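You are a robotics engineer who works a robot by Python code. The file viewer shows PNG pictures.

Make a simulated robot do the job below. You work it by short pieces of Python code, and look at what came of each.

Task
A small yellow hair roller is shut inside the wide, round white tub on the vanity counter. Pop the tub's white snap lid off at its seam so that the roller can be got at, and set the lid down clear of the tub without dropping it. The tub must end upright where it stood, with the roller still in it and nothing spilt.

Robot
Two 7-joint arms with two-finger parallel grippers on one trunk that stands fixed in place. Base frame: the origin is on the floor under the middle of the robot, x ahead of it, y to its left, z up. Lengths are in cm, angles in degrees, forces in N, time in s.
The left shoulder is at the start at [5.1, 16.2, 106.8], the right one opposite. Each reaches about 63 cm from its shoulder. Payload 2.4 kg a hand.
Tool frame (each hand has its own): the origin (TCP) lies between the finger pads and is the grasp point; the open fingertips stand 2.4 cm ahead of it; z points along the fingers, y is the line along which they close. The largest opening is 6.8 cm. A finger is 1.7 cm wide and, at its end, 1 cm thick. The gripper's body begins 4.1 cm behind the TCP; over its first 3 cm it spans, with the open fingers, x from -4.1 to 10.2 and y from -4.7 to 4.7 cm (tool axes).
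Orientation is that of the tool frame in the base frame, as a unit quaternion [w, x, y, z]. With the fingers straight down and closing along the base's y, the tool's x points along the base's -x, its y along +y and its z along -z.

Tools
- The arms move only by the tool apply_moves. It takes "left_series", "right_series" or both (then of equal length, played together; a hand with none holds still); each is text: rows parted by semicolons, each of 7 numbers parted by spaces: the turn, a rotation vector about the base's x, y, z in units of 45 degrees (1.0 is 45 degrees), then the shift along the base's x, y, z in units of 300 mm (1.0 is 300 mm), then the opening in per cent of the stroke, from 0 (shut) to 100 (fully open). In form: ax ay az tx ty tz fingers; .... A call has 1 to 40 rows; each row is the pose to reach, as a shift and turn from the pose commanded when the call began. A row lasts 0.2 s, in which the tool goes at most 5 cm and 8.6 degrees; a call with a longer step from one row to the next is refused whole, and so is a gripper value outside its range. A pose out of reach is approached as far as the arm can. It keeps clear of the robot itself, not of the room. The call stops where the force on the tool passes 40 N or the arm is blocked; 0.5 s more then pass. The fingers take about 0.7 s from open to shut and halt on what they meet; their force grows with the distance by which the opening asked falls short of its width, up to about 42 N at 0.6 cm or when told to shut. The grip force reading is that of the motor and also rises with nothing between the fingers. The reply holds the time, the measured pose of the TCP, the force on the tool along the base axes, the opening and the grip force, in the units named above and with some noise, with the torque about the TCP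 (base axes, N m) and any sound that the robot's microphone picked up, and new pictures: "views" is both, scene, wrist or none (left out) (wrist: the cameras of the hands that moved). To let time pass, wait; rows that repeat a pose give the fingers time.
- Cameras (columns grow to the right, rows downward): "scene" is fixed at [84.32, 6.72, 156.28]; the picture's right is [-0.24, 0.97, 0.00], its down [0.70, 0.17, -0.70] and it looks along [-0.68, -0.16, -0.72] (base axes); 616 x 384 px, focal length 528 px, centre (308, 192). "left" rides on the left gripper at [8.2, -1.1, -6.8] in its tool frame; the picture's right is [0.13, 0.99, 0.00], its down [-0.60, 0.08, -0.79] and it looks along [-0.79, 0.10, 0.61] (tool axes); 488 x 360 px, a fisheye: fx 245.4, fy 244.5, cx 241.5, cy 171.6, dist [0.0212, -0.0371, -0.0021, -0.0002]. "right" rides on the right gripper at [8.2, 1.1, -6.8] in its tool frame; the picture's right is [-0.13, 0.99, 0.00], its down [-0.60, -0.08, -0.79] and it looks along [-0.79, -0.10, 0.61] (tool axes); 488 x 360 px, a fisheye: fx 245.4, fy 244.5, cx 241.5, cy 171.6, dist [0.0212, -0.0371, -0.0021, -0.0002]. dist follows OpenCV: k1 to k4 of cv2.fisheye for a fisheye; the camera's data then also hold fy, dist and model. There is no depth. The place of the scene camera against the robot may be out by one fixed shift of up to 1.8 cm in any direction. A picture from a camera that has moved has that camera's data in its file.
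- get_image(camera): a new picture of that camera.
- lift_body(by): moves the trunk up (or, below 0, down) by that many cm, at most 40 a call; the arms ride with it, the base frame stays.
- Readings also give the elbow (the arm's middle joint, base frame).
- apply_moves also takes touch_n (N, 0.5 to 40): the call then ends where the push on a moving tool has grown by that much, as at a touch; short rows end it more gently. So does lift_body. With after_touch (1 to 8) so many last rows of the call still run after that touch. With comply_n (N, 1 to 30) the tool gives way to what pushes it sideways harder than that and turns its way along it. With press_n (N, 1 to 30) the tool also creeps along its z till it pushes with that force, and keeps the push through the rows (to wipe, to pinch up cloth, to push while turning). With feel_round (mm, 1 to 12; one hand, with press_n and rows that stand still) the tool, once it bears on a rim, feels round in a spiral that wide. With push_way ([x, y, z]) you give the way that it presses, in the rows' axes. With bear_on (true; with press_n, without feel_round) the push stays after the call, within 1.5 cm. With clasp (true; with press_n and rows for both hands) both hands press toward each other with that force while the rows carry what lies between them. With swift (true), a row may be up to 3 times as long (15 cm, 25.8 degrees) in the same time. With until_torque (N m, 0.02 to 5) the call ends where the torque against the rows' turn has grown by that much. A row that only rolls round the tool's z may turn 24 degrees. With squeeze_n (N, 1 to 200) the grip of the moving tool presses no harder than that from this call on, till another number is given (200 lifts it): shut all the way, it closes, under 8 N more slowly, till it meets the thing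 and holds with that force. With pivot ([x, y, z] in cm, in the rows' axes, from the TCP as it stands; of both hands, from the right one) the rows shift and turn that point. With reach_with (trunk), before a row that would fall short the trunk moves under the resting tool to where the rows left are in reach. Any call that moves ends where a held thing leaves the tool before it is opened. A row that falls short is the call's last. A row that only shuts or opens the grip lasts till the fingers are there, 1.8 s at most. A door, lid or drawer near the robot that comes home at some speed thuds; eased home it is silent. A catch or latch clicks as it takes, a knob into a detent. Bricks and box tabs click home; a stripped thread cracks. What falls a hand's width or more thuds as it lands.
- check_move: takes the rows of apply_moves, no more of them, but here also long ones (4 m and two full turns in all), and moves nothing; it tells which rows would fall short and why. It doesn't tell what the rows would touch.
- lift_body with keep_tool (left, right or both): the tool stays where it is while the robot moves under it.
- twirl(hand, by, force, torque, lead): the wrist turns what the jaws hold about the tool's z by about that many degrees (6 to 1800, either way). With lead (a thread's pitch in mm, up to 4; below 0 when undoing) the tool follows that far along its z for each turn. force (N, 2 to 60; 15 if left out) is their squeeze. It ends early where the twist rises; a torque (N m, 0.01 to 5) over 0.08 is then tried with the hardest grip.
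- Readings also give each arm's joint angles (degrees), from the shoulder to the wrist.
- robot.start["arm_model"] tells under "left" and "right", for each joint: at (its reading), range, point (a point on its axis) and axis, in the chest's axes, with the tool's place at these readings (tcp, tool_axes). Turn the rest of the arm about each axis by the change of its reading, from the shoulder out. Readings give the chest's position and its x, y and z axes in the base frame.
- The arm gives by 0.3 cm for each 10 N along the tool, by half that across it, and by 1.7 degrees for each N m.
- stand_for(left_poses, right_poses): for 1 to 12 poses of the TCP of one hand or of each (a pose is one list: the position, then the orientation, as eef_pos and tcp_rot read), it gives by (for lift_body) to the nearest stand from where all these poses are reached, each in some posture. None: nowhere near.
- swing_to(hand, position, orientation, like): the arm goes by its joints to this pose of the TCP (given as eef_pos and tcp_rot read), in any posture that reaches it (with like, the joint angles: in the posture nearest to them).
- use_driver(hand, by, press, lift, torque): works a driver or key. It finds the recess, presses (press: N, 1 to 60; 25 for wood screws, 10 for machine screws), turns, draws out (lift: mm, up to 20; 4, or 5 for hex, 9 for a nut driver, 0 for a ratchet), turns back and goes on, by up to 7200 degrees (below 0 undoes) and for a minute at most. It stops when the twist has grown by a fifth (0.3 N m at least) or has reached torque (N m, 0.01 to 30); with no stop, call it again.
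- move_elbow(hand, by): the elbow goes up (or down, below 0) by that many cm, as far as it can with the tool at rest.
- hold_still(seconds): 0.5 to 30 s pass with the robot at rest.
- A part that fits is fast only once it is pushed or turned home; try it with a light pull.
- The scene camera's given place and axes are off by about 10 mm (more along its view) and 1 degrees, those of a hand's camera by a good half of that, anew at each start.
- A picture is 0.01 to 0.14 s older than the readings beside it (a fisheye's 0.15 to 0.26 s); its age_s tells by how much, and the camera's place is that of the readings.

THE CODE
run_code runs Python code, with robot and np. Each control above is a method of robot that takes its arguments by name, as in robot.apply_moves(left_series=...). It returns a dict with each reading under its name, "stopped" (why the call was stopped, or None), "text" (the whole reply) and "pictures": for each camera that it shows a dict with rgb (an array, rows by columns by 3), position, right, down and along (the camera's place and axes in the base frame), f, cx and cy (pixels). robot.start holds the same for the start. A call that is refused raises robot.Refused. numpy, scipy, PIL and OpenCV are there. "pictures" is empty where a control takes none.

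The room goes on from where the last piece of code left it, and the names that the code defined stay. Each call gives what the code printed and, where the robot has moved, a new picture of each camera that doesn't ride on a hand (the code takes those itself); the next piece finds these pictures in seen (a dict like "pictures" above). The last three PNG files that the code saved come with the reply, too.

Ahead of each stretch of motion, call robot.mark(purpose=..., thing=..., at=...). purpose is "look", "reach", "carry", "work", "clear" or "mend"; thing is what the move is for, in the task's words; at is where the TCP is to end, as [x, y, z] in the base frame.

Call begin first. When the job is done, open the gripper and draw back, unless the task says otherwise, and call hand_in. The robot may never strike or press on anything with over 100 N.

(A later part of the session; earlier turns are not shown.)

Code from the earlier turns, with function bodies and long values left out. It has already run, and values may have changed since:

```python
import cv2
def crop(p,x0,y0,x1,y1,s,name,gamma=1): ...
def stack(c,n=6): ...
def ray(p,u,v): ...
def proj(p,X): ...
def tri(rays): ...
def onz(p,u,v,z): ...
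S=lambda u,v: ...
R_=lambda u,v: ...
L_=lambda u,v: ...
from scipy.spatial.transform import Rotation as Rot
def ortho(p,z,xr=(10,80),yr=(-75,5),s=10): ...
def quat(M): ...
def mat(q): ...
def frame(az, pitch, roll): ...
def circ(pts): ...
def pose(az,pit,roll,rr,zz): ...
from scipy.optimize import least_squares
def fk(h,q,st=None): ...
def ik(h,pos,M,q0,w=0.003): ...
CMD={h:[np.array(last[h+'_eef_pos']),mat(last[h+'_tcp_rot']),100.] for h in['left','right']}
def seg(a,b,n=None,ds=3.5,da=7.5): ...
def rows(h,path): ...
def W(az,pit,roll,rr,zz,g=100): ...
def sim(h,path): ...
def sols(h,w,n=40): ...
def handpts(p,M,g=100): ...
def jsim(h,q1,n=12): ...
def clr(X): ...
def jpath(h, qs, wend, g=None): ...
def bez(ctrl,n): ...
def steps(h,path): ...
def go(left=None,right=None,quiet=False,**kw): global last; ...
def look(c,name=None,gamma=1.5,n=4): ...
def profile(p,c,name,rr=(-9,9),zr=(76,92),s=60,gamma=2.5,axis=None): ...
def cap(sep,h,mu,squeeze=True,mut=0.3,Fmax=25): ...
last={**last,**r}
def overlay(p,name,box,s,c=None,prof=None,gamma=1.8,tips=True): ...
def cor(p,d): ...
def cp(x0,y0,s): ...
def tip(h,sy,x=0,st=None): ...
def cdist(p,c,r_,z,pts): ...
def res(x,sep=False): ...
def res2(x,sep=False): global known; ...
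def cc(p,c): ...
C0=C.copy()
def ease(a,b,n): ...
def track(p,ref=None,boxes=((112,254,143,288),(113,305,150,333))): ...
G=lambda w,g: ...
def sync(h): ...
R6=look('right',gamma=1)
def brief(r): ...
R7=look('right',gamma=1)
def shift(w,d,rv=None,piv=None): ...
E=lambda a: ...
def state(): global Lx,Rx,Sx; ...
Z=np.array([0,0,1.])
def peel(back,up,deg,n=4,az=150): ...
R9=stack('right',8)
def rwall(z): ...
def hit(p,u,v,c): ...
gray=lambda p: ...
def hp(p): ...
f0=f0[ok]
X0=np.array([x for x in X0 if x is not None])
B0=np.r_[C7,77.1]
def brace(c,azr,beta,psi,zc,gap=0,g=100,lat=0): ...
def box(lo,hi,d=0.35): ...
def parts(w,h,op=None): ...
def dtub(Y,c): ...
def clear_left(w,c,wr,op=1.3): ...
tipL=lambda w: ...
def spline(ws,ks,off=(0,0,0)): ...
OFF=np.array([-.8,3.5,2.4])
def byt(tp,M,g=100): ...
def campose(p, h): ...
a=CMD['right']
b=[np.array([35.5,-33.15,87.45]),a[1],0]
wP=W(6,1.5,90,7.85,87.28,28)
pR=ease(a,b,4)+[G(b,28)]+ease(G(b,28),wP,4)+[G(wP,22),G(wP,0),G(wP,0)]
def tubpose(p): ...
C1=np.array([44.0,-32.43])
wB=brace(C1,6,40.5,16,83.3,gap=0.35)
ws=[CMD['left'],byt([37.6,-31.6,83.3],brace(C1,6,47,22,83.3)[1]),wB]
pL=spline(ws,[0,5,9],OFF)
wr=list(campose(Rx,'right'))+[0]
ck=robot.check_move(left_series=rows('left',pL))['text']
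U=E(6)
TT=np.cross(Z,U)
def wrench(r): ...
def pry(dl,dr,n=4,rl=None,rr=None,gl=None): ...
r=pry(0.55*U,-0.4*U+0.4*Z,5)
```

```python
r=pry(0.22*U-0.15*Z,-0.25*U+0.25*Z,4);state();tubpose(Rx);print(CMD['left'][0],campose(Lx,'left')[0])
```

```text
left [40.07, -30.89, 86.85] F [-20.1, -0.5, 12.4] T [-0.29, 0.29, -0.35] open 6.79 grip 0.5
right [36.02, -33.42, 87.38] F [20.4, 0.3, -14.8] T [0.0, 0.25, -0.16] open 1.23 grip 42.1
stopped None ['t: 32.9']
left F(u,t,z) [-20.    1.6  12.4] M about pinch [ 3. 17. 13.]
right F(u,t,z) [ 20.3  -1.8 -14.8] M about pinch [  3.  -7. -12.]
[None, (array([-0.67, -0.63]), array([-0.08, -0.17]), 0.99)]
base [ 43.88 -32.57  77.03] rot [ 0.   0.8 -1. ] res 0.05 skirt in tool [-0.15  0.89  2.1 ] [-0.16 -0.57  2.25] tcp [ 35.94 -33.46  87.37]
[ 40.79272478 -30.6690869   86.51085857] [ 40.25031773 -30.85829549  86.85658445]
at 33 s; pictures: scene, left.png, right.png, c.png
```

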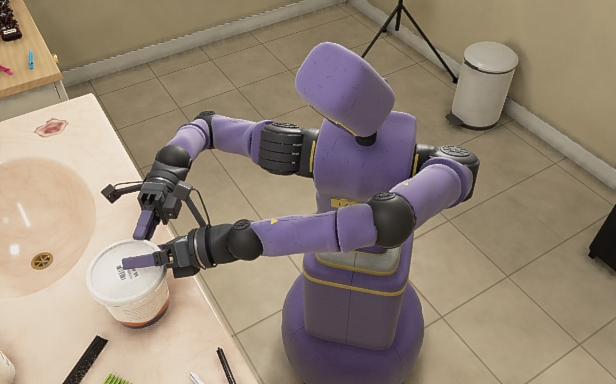

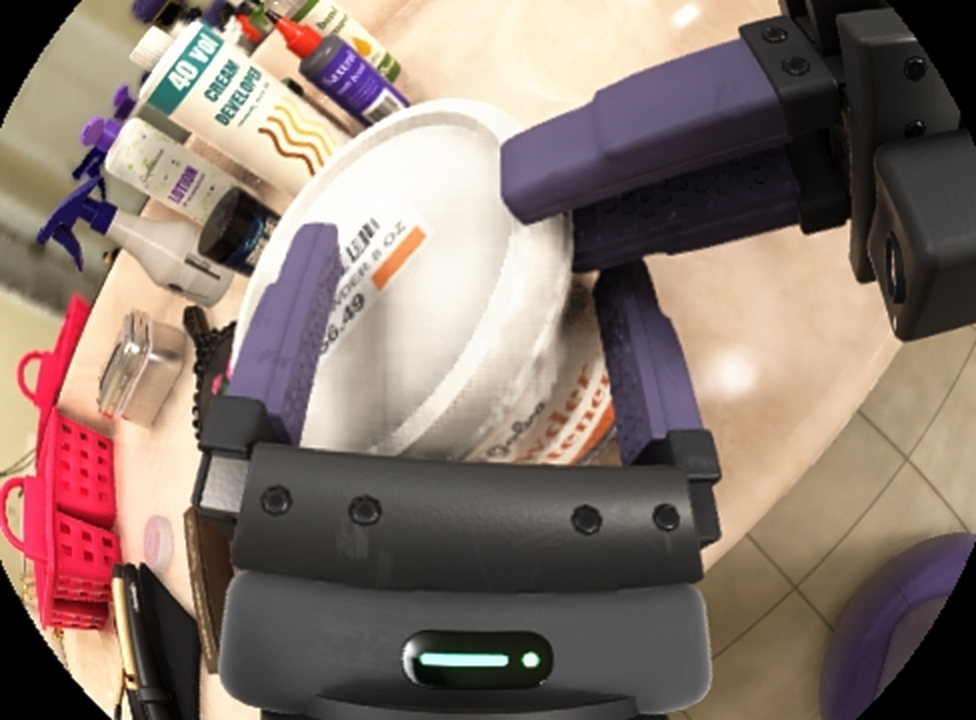

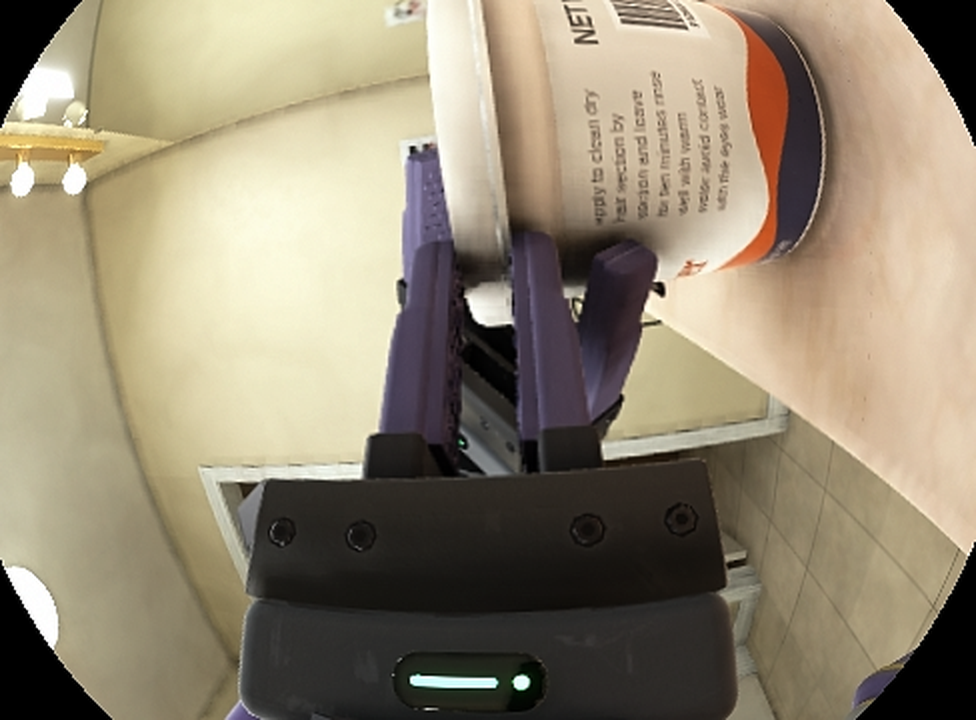

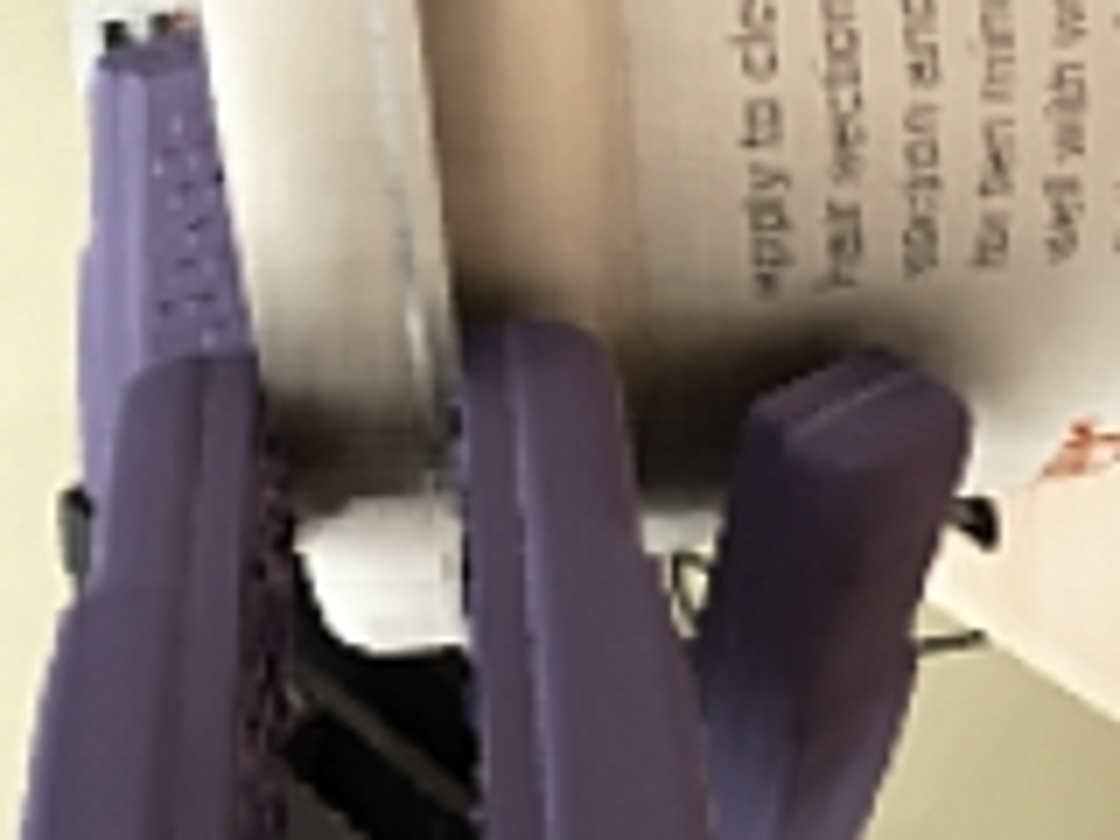

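```python
r=pry(0.18*U-0.18*Z,-0.2*U+0.25*Z,4);state();tubpose(Rx);print(CMD['left'][0],campose(Lx,'left')[0])
```

```text
left [40.05, -30.87, 86.81] F [-28.3, -2.2, 18.6] T [-0.45, 0.43, -0.49] open 6.79 grip 0.1
right [35.97, -33.41, 87.39] F [27.8, 1.0, -20.7] T [-0.06, 0.3, -0.11] open 1.23 grip 42.5
stopped None ['t: 34.2']
left F(u,t,z) [-28.4   0.8  18.6] M about pinch [ 1. 27. 14.]
right F(u,t,z) [ 27.8  -1.9 -20.7] M about pinch [ -3. -13.  -7.]
[None, (array([-0.42, -1.07]), array([-0.17, -0.16]), 0.99)]
base [ 43.85 -32.52  77.15] rot [-0.   1.1 -1.1] res 0.05 skirt in tool [-0.16  0.89  2.11] [-0.16 -0.56  2.25] tcp [ 35.96 -33.41  87.54]
[ 40.97173872 -30.65027177  86.33085857] [ 40.16726228 -30.8457625   86.89699969]
at 34 s; pictures: scene, left.png, right.png, c.png
```

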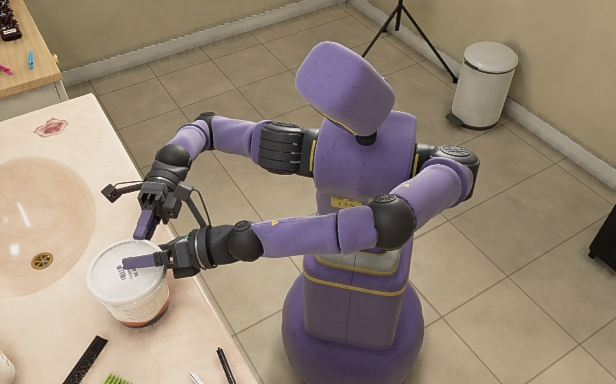

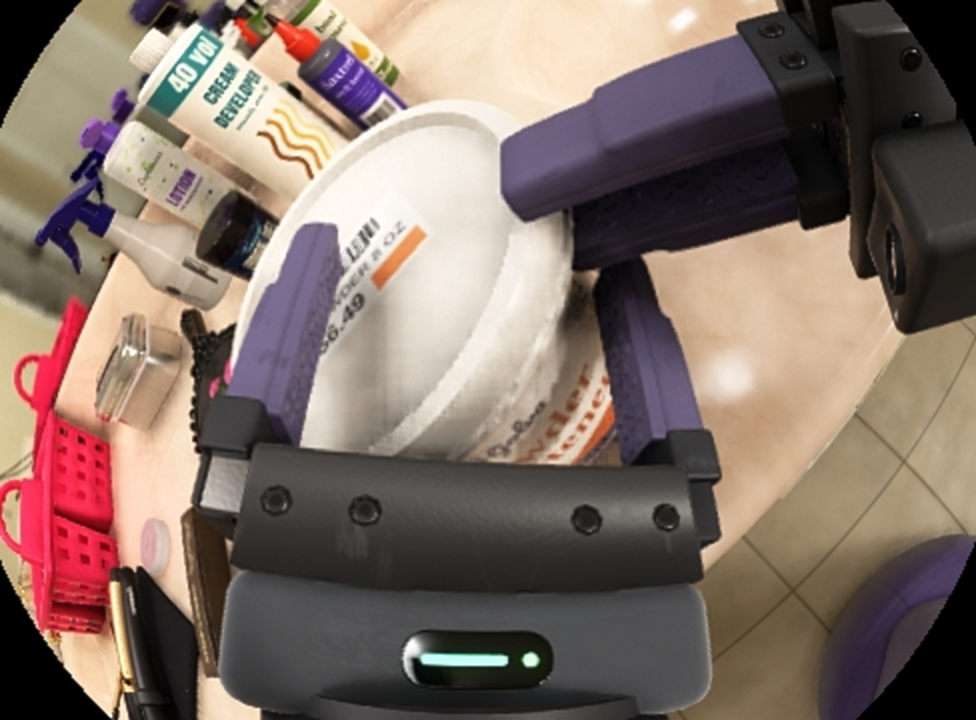

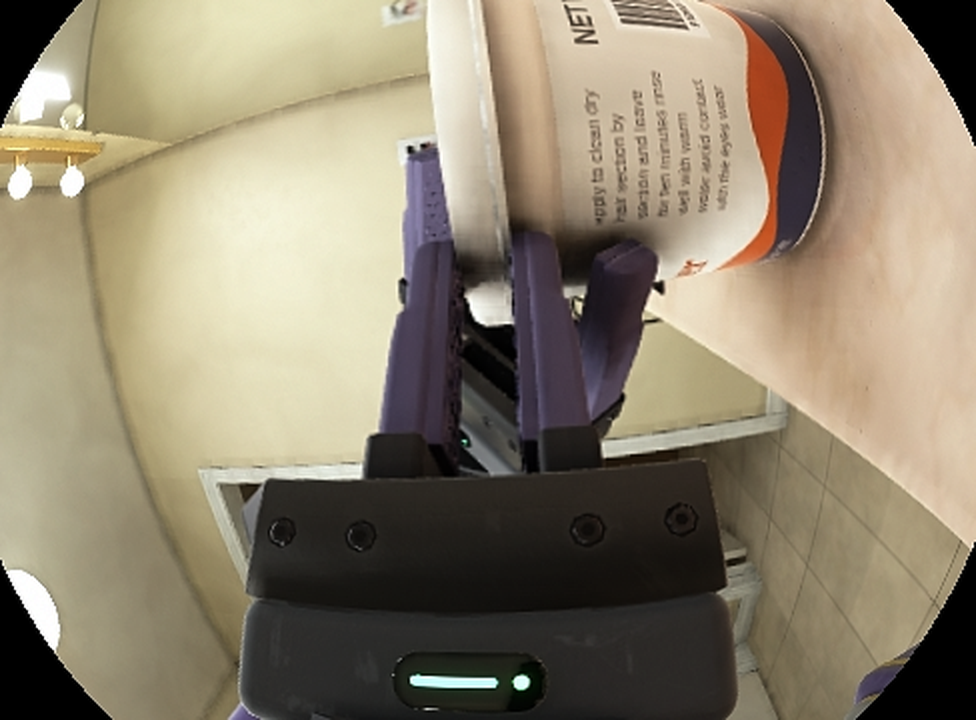

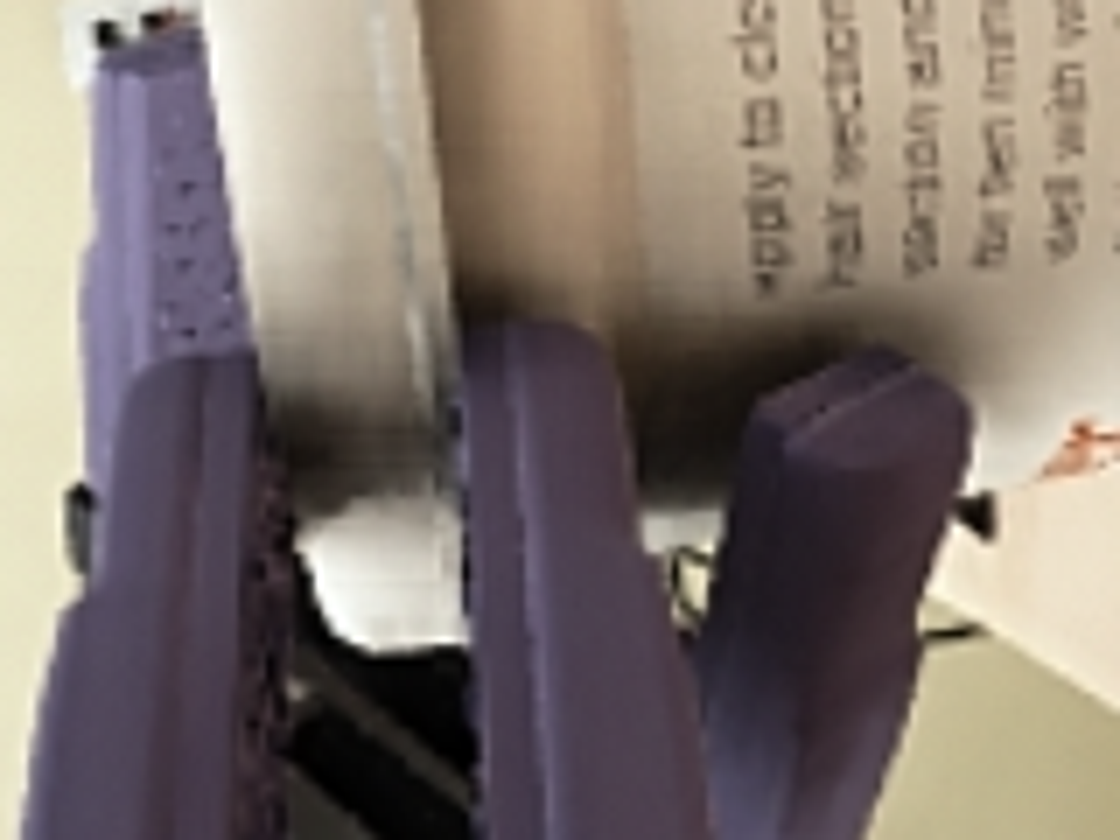

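```python
def rel():
    b,Q=tubpose(Rx);pl,Ml=campose(Lx,'left');o=last['left_opening']/2+.1
    for nm,s in(('lower',1),('upper',-1)):
        v=Q.T@(pl+Ml@[-.8,s*o,2.4]-b);print(nm,'tip in tub (u,t,z)',np.round([v@U,v@TT,v[2]],2))
    print('beta',np.degrees(np.arcsin(-(Q.T@Ml[:,1])[2])).round(2),'pinch pitch',np.degrees(np.arcsin(-(Q.T@campose(Rx,'right')[1][:,2])[2])).round(2))
rel()
r=pry(-0.07*U-0.22*Z,0.08*U+0.2*Z,4,rl=-0.3*TT);state();rel()
```

```text
base [ 43.85 -32.52  77.15] rot [-0.   1.1 -1.1] res 0.05 skirt in tool [-0.16  0.89  2.11] [-0.16 -0.56  2.25] tcp [ 35.96 -33.41  87.54]
lower tip in tub (u,t,z) [-5.44 -0.13  6.34]
upper tip in tub (u,t,z) [-0.15 -0.1  10.91]
beta 40.83 pinch pitch 1.27
left [40.12, -30.79, 86.81] F [-25.0, -1.2, 22.5] T [-0.46, -0.15, -0.48] open 6.85 grip 1.5
right [35.75, -33.47, 87.86] F [23.6, 2.2, -18.0] T [-0.06, 0.33, -0.07] open 1.21 grip 42.1
stopped None ['t: 35.2', 'heard: pop']
left F(u,t,z) [-25.    1.4  22.5] M about pinch [  4. -37.  10.]
right F(u,t,z) [ 23.7  -0.3 -18. ] M about pinch [-3. -5. -6.]
[None, (array([-0.45, -0.38]), array([-0.05, -0.11]), 1.0)]
base [ 43.83 -32.54  77.09] rot [-0.2  1.1 -1. ] res 0.06 skirt in tool [-0.15  1.29  2.25] [-0.15 -0.16  2.4 ] tcp [ 35.81 -33.41  87.88]
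lower tip in tub (u,t,z) [-5.29 -0.18  6.29]
upper tip in tub (u,t,z) [-0.04 -0.14 11.  ]
beta 41.91 pinch pitch 1.16
at 39 s; pictures: scene, left.png, right.png, c.png
```

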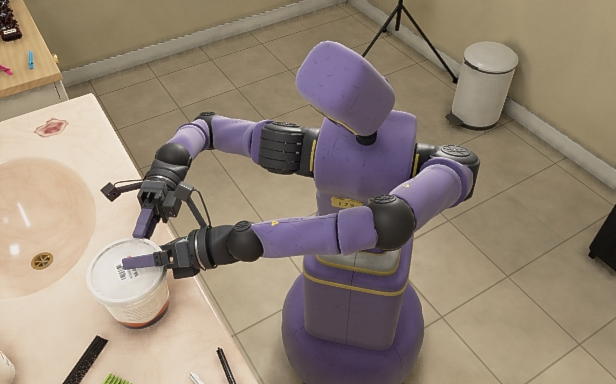

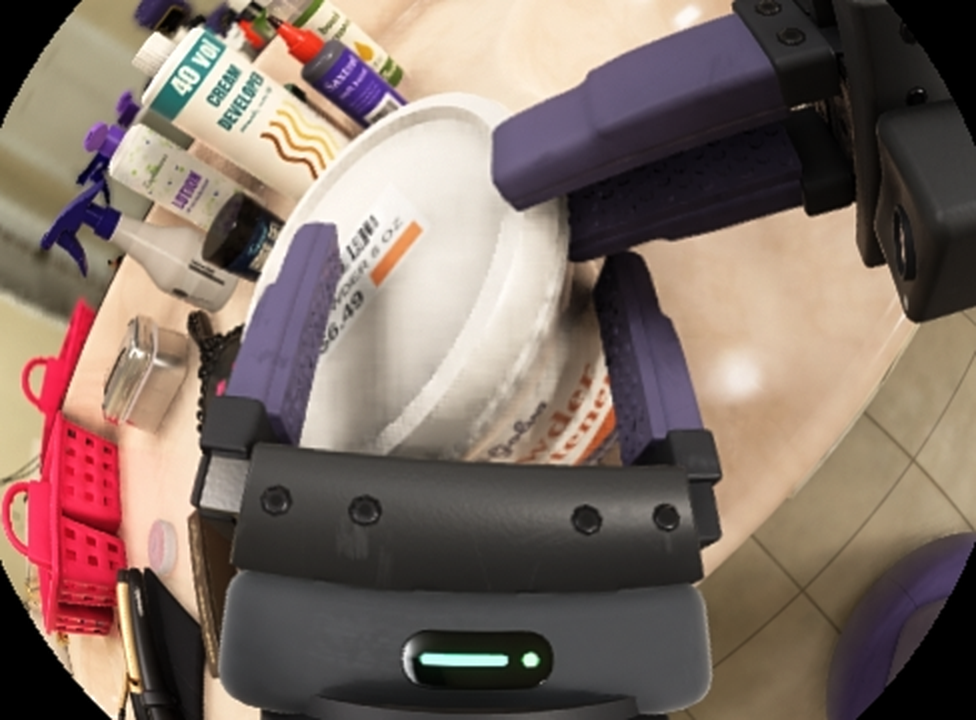

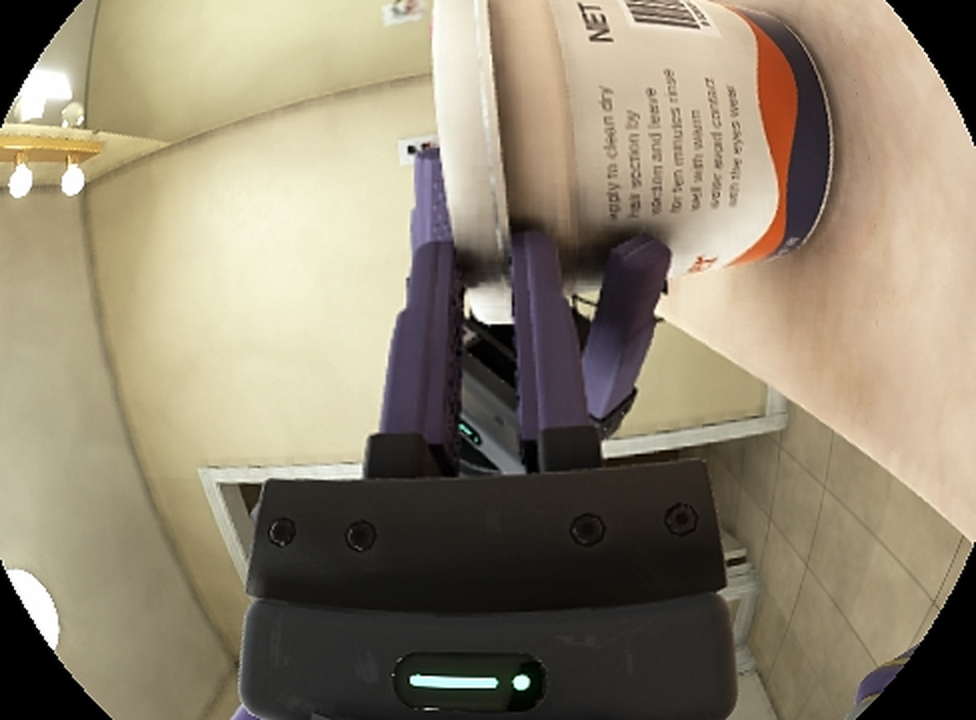

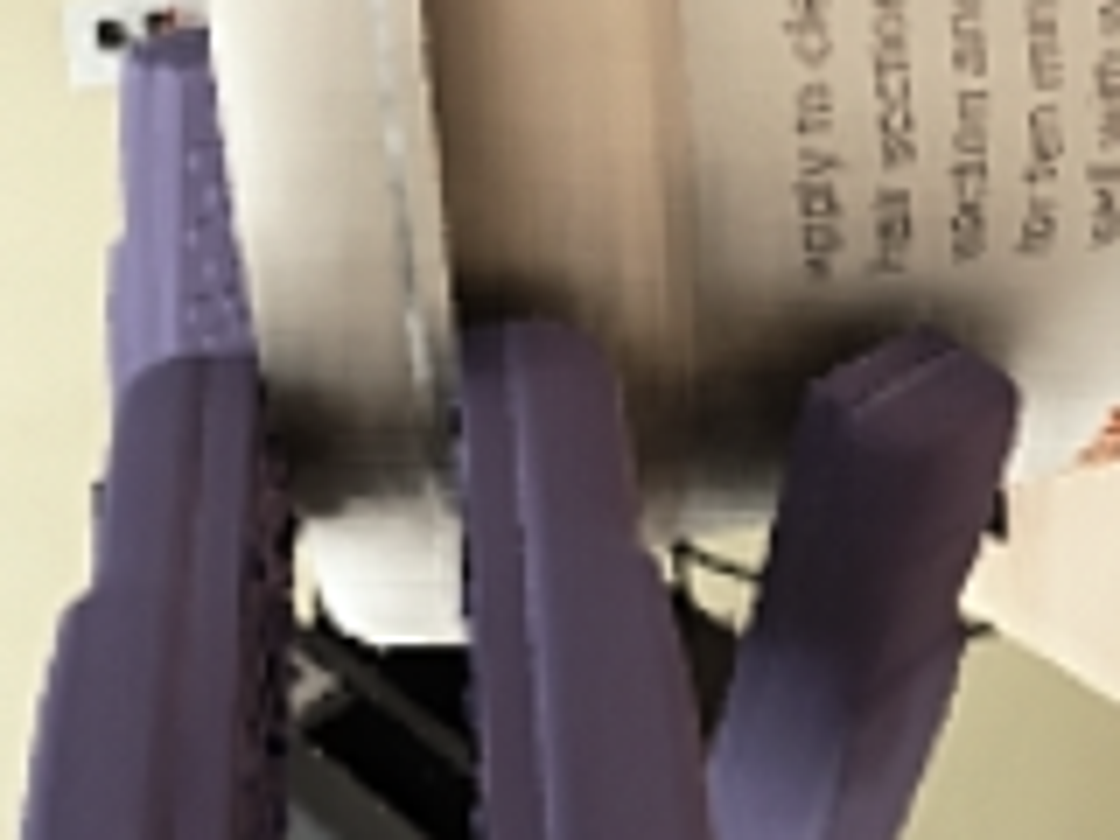

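```python
a=CMD['left'];b=CMD['right'];print(a[0],b[0])
l1=shift(a,-0.85*U+0.35*Z);l2=brace(C0,6,47,17,84.15,gap=0.7)
r1=[np.array([35.88,-33.33,88.3]),b[1],0]
pL=spline([a,l1,l2],[0,4,8]);pR=spline([b,r1,r1],[0,4,8])
robot.mark(purpose="work",thing="white snap lid",at=[float(v) for v in r1[0]])
r=go(left=pL,right=pR,quiet=True);brief(r);state();rel()
```

```text
[ 40.90834321 -30.65693491  86.09207518] [ 35.29885351 -33.37644834  88.38      ]
left [39.08, -30.93, 87.65] F [-0.3, 0.4, 0.4] T [-0.01, -0.03, 0.02] open 6.81 grip 0.0
right [35.92, -33.39, 88.32] F [0.7, -0.3, -0.4] T [0.0, 0.01, 0.01] open 1.21 grip 41.6
stopped None ['t: 41.1']
[None, (array([-0.02, -1.67]), array([-0.29, -0.15]), 0.99)]
base [ 43.63 -32.64  77.17] rot [-0.7  2.2 -0.4] res 0.1 skirt in tool [-0.1   1.58  2.18] [-0.11  0.13  2.38] tcp [ 35.84 -33.43  88.32]
lower tip in tub (u,t,z) [-5.79  0.06  6.68]
upper tip in tub (u,t,z) [-1.2   0.07 11.98]
beta 49.1 pinch pitch -1.04
at 45 s; pictures: scene, left.png, right.png, c.png
```

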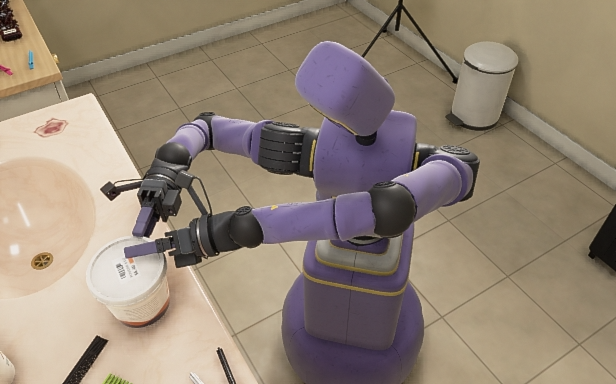

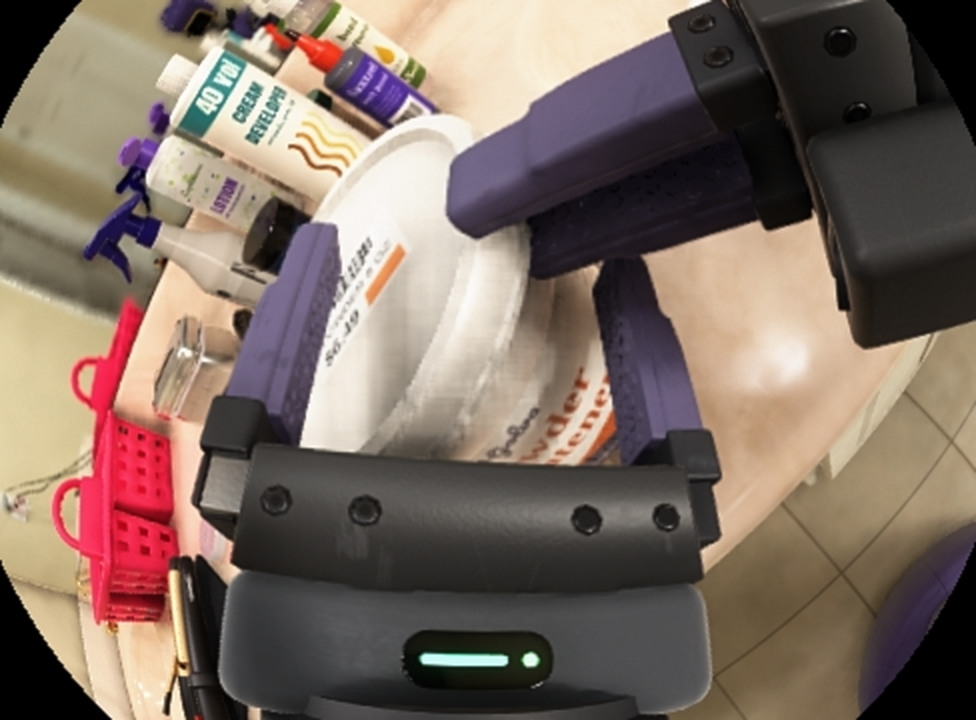

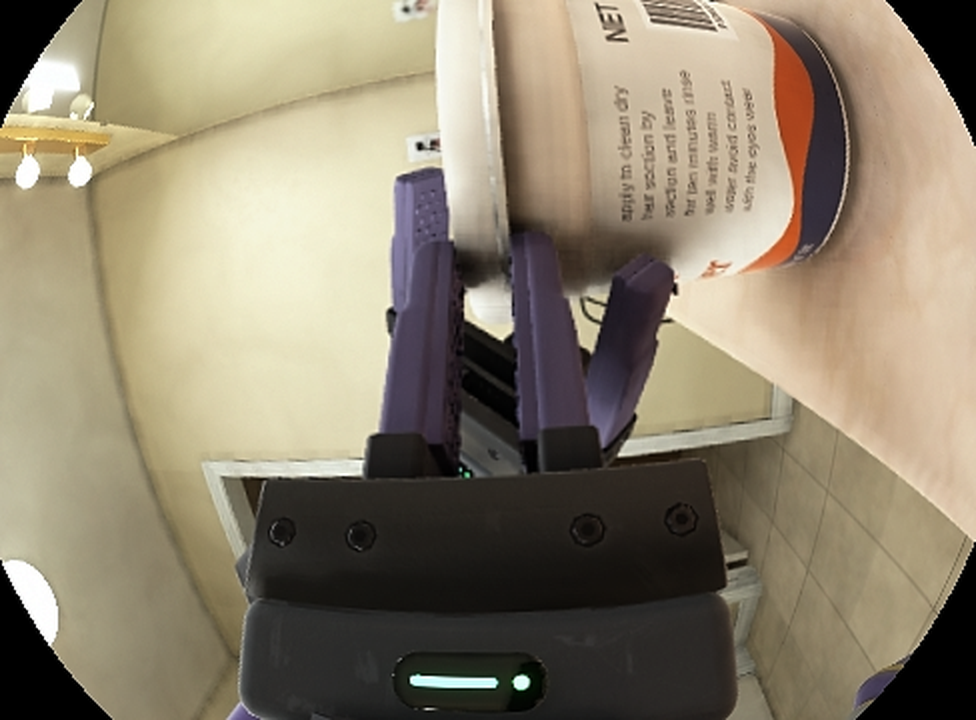

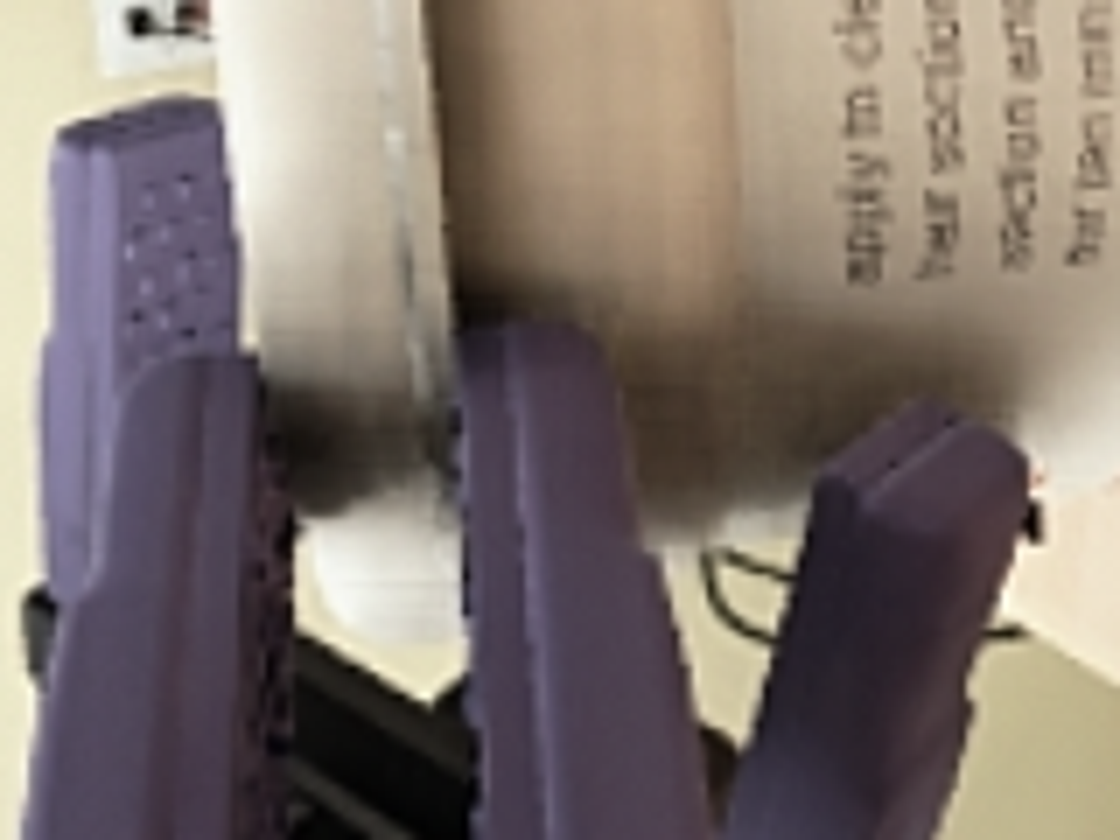

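```python
S10=stack('scene',8);L10=stack('left',6);R10=stack('right',6)
crop(S10,70,215,190,335,8,'a.png',2)
profile(cc(R10,'right'),C0,'b.png',rr=(-9,7),zr=(74,92),s=55,gamma=1.5)
crop(L10,140,40,330,240,5,'c.png',2)
def edgefit(p):
    # lower edge of the skirt in the right picture -> plane of the lid
    g=cv2.GaussianBlur(gray(p).astype(np.float32),(0,0),.7);pts=[]
    for v in range(2,108,4):
        d=np.diff(g[v,238:260]);i=np.argmin(d);o=(d[i-1]-d[i+1])/(2*(d[i-1]-2*d[i]+d[i+1])) if 0<i<len(d)-1 else 0
        pts.append((238+i+.5+o,v))
    pc=cc(p,'right');pr,Mr=campose(p,'right');c=pr+Mr[:,2]*8.15;out=[]
    for u,v in pts:
        o,d=ray(pc,u,v);ts=np.arange(5,25,0.01);Xs=o+ts[:,None]*d;m=np.linalg.norm(Xs[:,:2]-c[:2],axis=1)<6.05
        if m.any():out.append(Xs[np.argmax(m)])
    out=np.array(out);k=np.polyfit((out-c)@U,out[:,2],1);return np.degrees(-k[0]).round(1),k[1].round(2)
print(edgefit(R7),edgefit(R9),edgefit(R10))
```

```text
(np.float64(0.1), np.float64(86.47)) (np.float64(8.3), np.float64(86.01)) (np.float64(4.0), np.float64(87.05))
at 56 s; pictures: a.png, b.png, c.png
```

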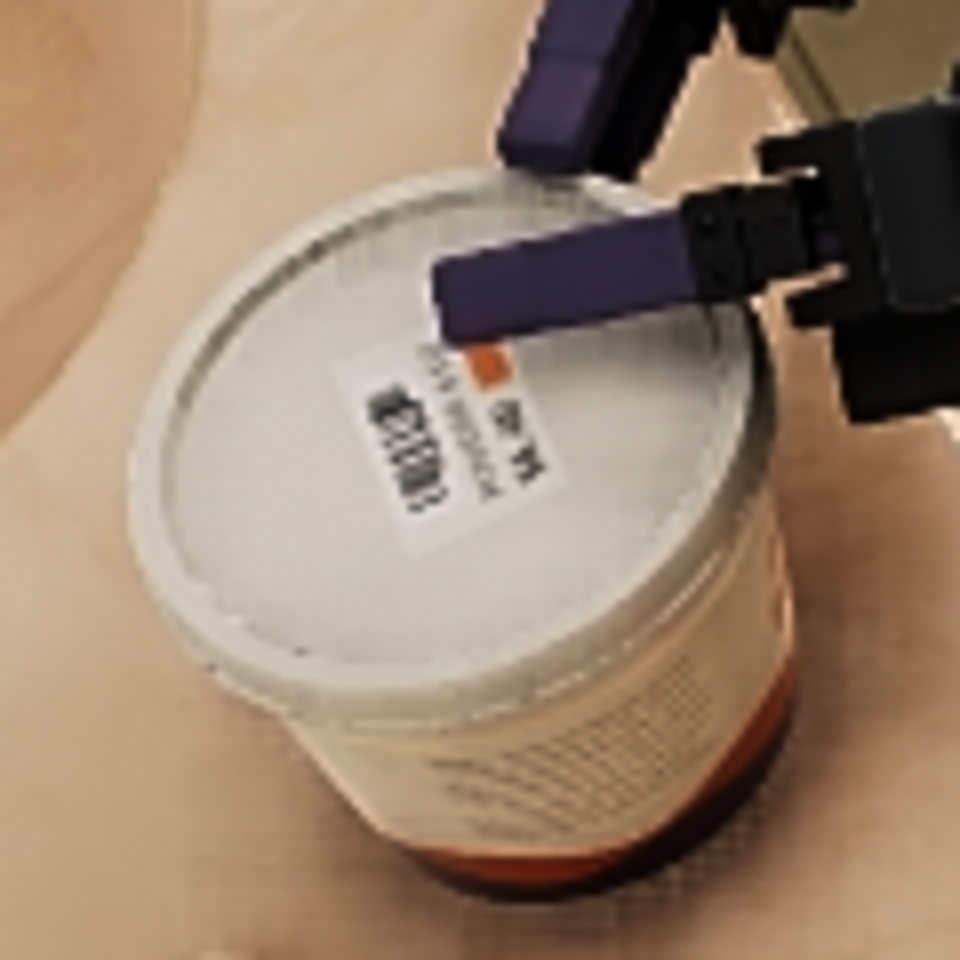

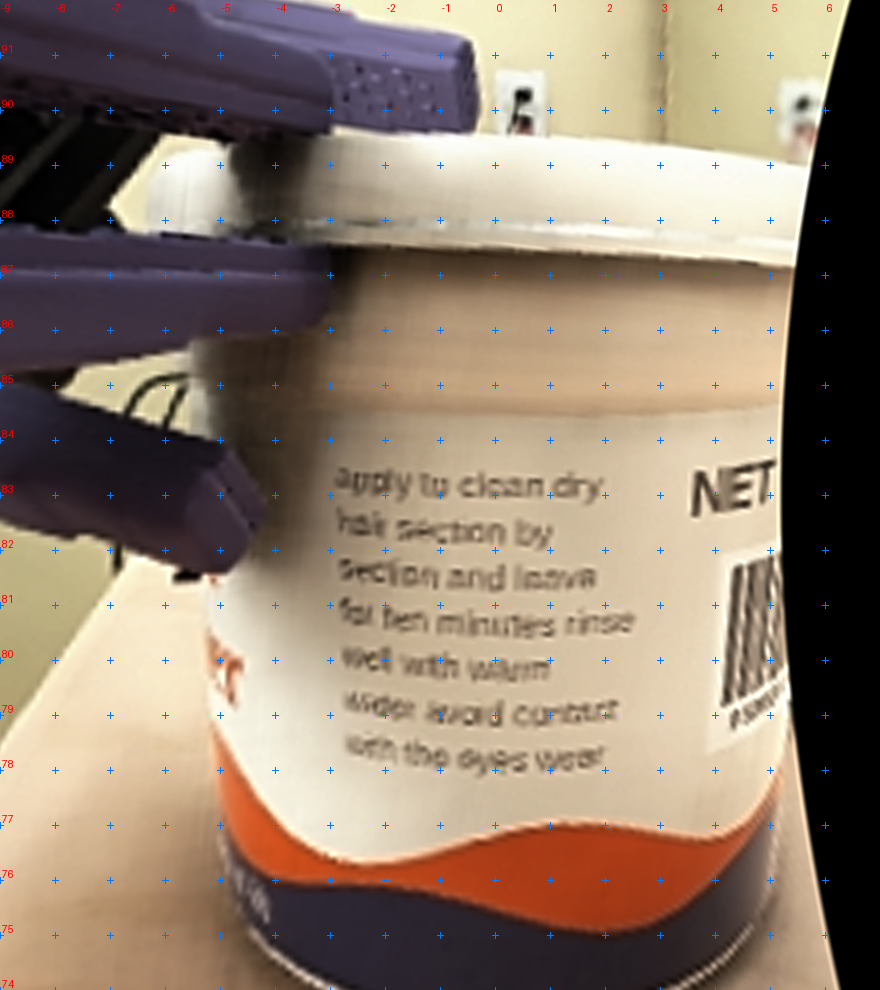

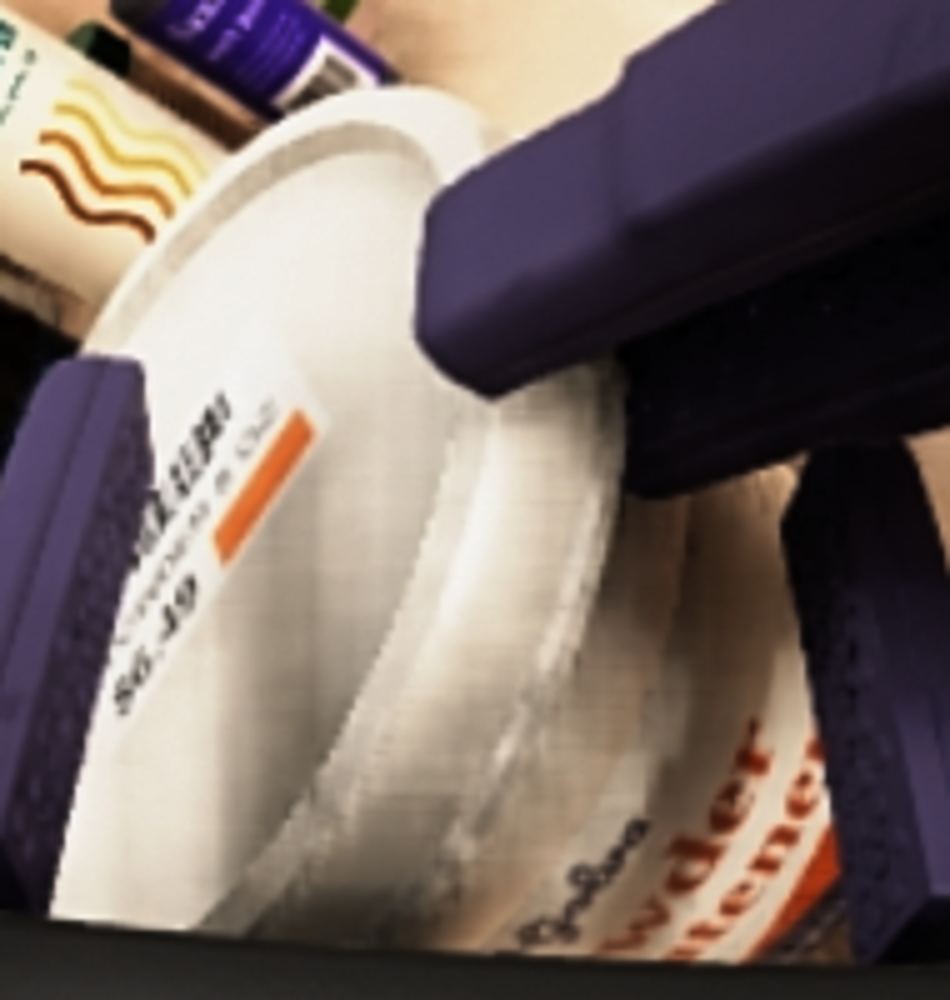

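```python
def trunk(up):
    t=up/20;a=np.radians(17.2+(7.37-17.2)*t)
    return {'chest position':[7.65+(3.43-7.65)*t,-.2,87+up],'chest axes':[[np.cos(a),0,-np.sin(a)],[0,1,0],[np.sin(a),0,np.cos(a)]]}
D=np.array([29.5,-42.0])
def place(az,pit,z,rr=8.15,g=0):return [np.r_[D,z]-rr*E(az),frame(az,pit,90),g]
keep=dict(last)
for up in(0,8,14,20):
    last={**keep,**trunk(up)}
    for az in(-22,-32,-45):
        a=shift(CMD['right'],max(up,3)*Z);q=np.array(keep['right_joint angles']);mid=place(az/2,4,91);mid[0]=mid[0]+[3,0,0];em=0
        for w in [a]+seg(a,mid,8)+seg(mid,place(az,4,79.3),8)+seg(place(az,4,79.3),place(az,4,78.5,12),3):
            q,e=ik('right',w[0],w[1],q);em=max(em,e)
        print(up,az,q.round(0),round(em,2),fk('right',q)[2][[3,5]].round(0).tolist())
last=keep
for az in(-22,-32,-45):
    w=place(az,4,79.3);w2=place(az,4,78.5,12);print(az,robot.stand_for(right_poses=[[float(v) for v in x[0]]+quat(x[1]) for x in(w,w2)])['text'])
```

```text
0 -22 [170. 147. -70. 144.  87. -89. -86.] 11.04 [[-0.0, -31.0, 70.0], [5.0, -35.0, 92.0]]
0 -32 [  62.  140. -130.  144.  -87.  -74.   70.] 7.32 [[-4.0, -33.0, 97.0], [3.0, -32.0, 76.0]]
0 -45 [ 106.  147. -147.  144.  -76.  -59.   39.] 9.43 [[-10.0, -31.0, 85.0], [8.0, -29.0, 72.0]]
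8 -22 [  35.  111. -120.  138.   99.   97. -116.] 0.22 [[4.0, -39.0, 100.0], [3.0, -31.0, 80.0]]
8 -32 [  38.  103. -120.  144.  -71. -107.   53.] 1.41 [[5.0, -40.0, 97.0], [5.0, -27.0, 79.0]]
8 -45 [ 111.  147. -147.  144.  -62.  -52.   25.] 6.3 [[-11.0, -31.0, 90.0], [8.0, -29.0, 80.0]]
14 -22 [ 104.  147. -147.  127.   78.   36. -114.] 2.86 [[-13.0, -31.0, 97.0], [3.0, -33.0, 82.0]]
14 -32 [ 104.  147. -147.  137.  -75.  -40.   40.] 5.12 [[-13.0, -31.0, 97.0], [5.0, -30.0, 84.0]]
14 -45 [ 111.  147. -147.  144.  -53.  -50.   17.] 8.29 [[-12.0, -31.0, 95.0], [8.0, -29.0, 86.0]]
20 -22 [ 111.  147. -147.  117.   67.   26. -103.] 6.99 [[-13.0, -31.0, 100.0], [3.0, -36.0, 86.0]]
20 -32 [ 109.  147. -147.  128.  -76.  -30.   42.] 9.25 [[-13.0, -31.0, 101.0], [5.0, -33.0, 88.0]]
20 -45 [ 112.  147. -147.  137.  -48.  -43.   15.] 12.29 [[-13.0, -31.0, 100.0], [7.0, -30.0, 90.0]]
-22 by: 10.0
-32 by: 10.0
-45 by: 20.0
at 60 s; pictures: scene
```

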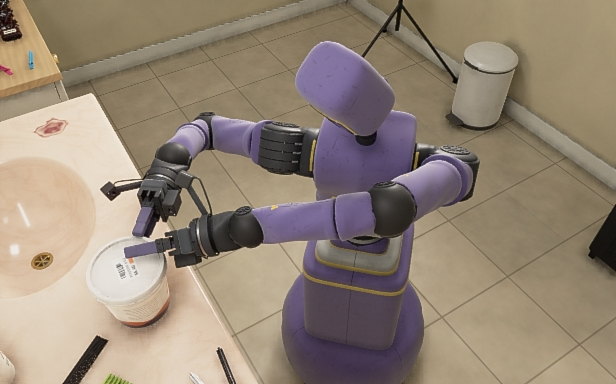

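```python
a=CMD['left'];b=CMD['right']
l1=shift(a,[-1.9,7.0,1.3]);l2=shift(a,[-3.5,14.5,2.5])
r1=shift(b,-0.25*U-0.05*TT);r2=shift(r1,2.6*Z,-3*TT,r1[0]+2.2*r1[1][:,2])
pL=spline([a,l1,l2,l2],[0,6,12,14]);pR=spline([b,r1,r1,r2],[0,3,6,14])
ck=robot.check_move(left_series=rows('left',pL),right_series=rows('right',pR))['text'];print(ck);assert 'every row' in ck
robot.mark(purpose="carry",thing="white snap lid",at=[float(v) for v in r2[0]])
r=go(left=pL,right=pR)
Sx=stack('scene',1);print(track(Sx));Lx=look('left',gamma=1.5,n=1);Rx=look('right',gamma=1.3,n=1);crop(Sx,70,205,190,335,7,'c.png',2)
```

```text
every row is in reach
t: 66.5
left_eef_pos: [35.57, -16.44, 90.32]
left_tcp_rot: [-0.128, -0.391, 0.668, -0.62]
left_force: [-0.4, 0.3, -0.2]
left_torque: [-0.01, 0.02, -0.01]
left_opening: 6.81
left_finger_force: 0.1
left_joint angles: [142.0, 16.6, -105.1, 119.2, 13.1, -22.4, -117.1]
left_elbow: [28.74, 20.67, 99.33]
right_eef_pos: [35.58, -33.38, 90.7]
right_tcp_rot: [0.534, -0.517, 0.465, -0.482]
right_force: [0.1, 0.2, -0.2]
right_torque: [-0.01, 0.0, -0.02]
right_opening: 1.21
right_finger_force: 42.0
right_joint angles: [142.3, 126.3, -97.0, 138.5, 75.4, -28.6, -75.1]
right_elbow: [-0.38, -37.08, 79.42]
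left joints allow a turn about the tool's z of: [130.0, -360.0]
right joints allow a turn about the tool's z of: [250.0, -270.0]
trunk travel left (down, up): [-8.3, 76.6]
chest position: [7.65, -0.15, 87.01]
chest axes: [[0.955, 0.0007, -0.2967], [0.0, 1.0, 0.0022], [0.2967, -0.0021, 0.955]]
[None, (array([ 0.46, -1.22]), array([-0.23, -0.03]), 1.0)]
at 67 s; pictures: scene, left.png, right.png, c.png
```

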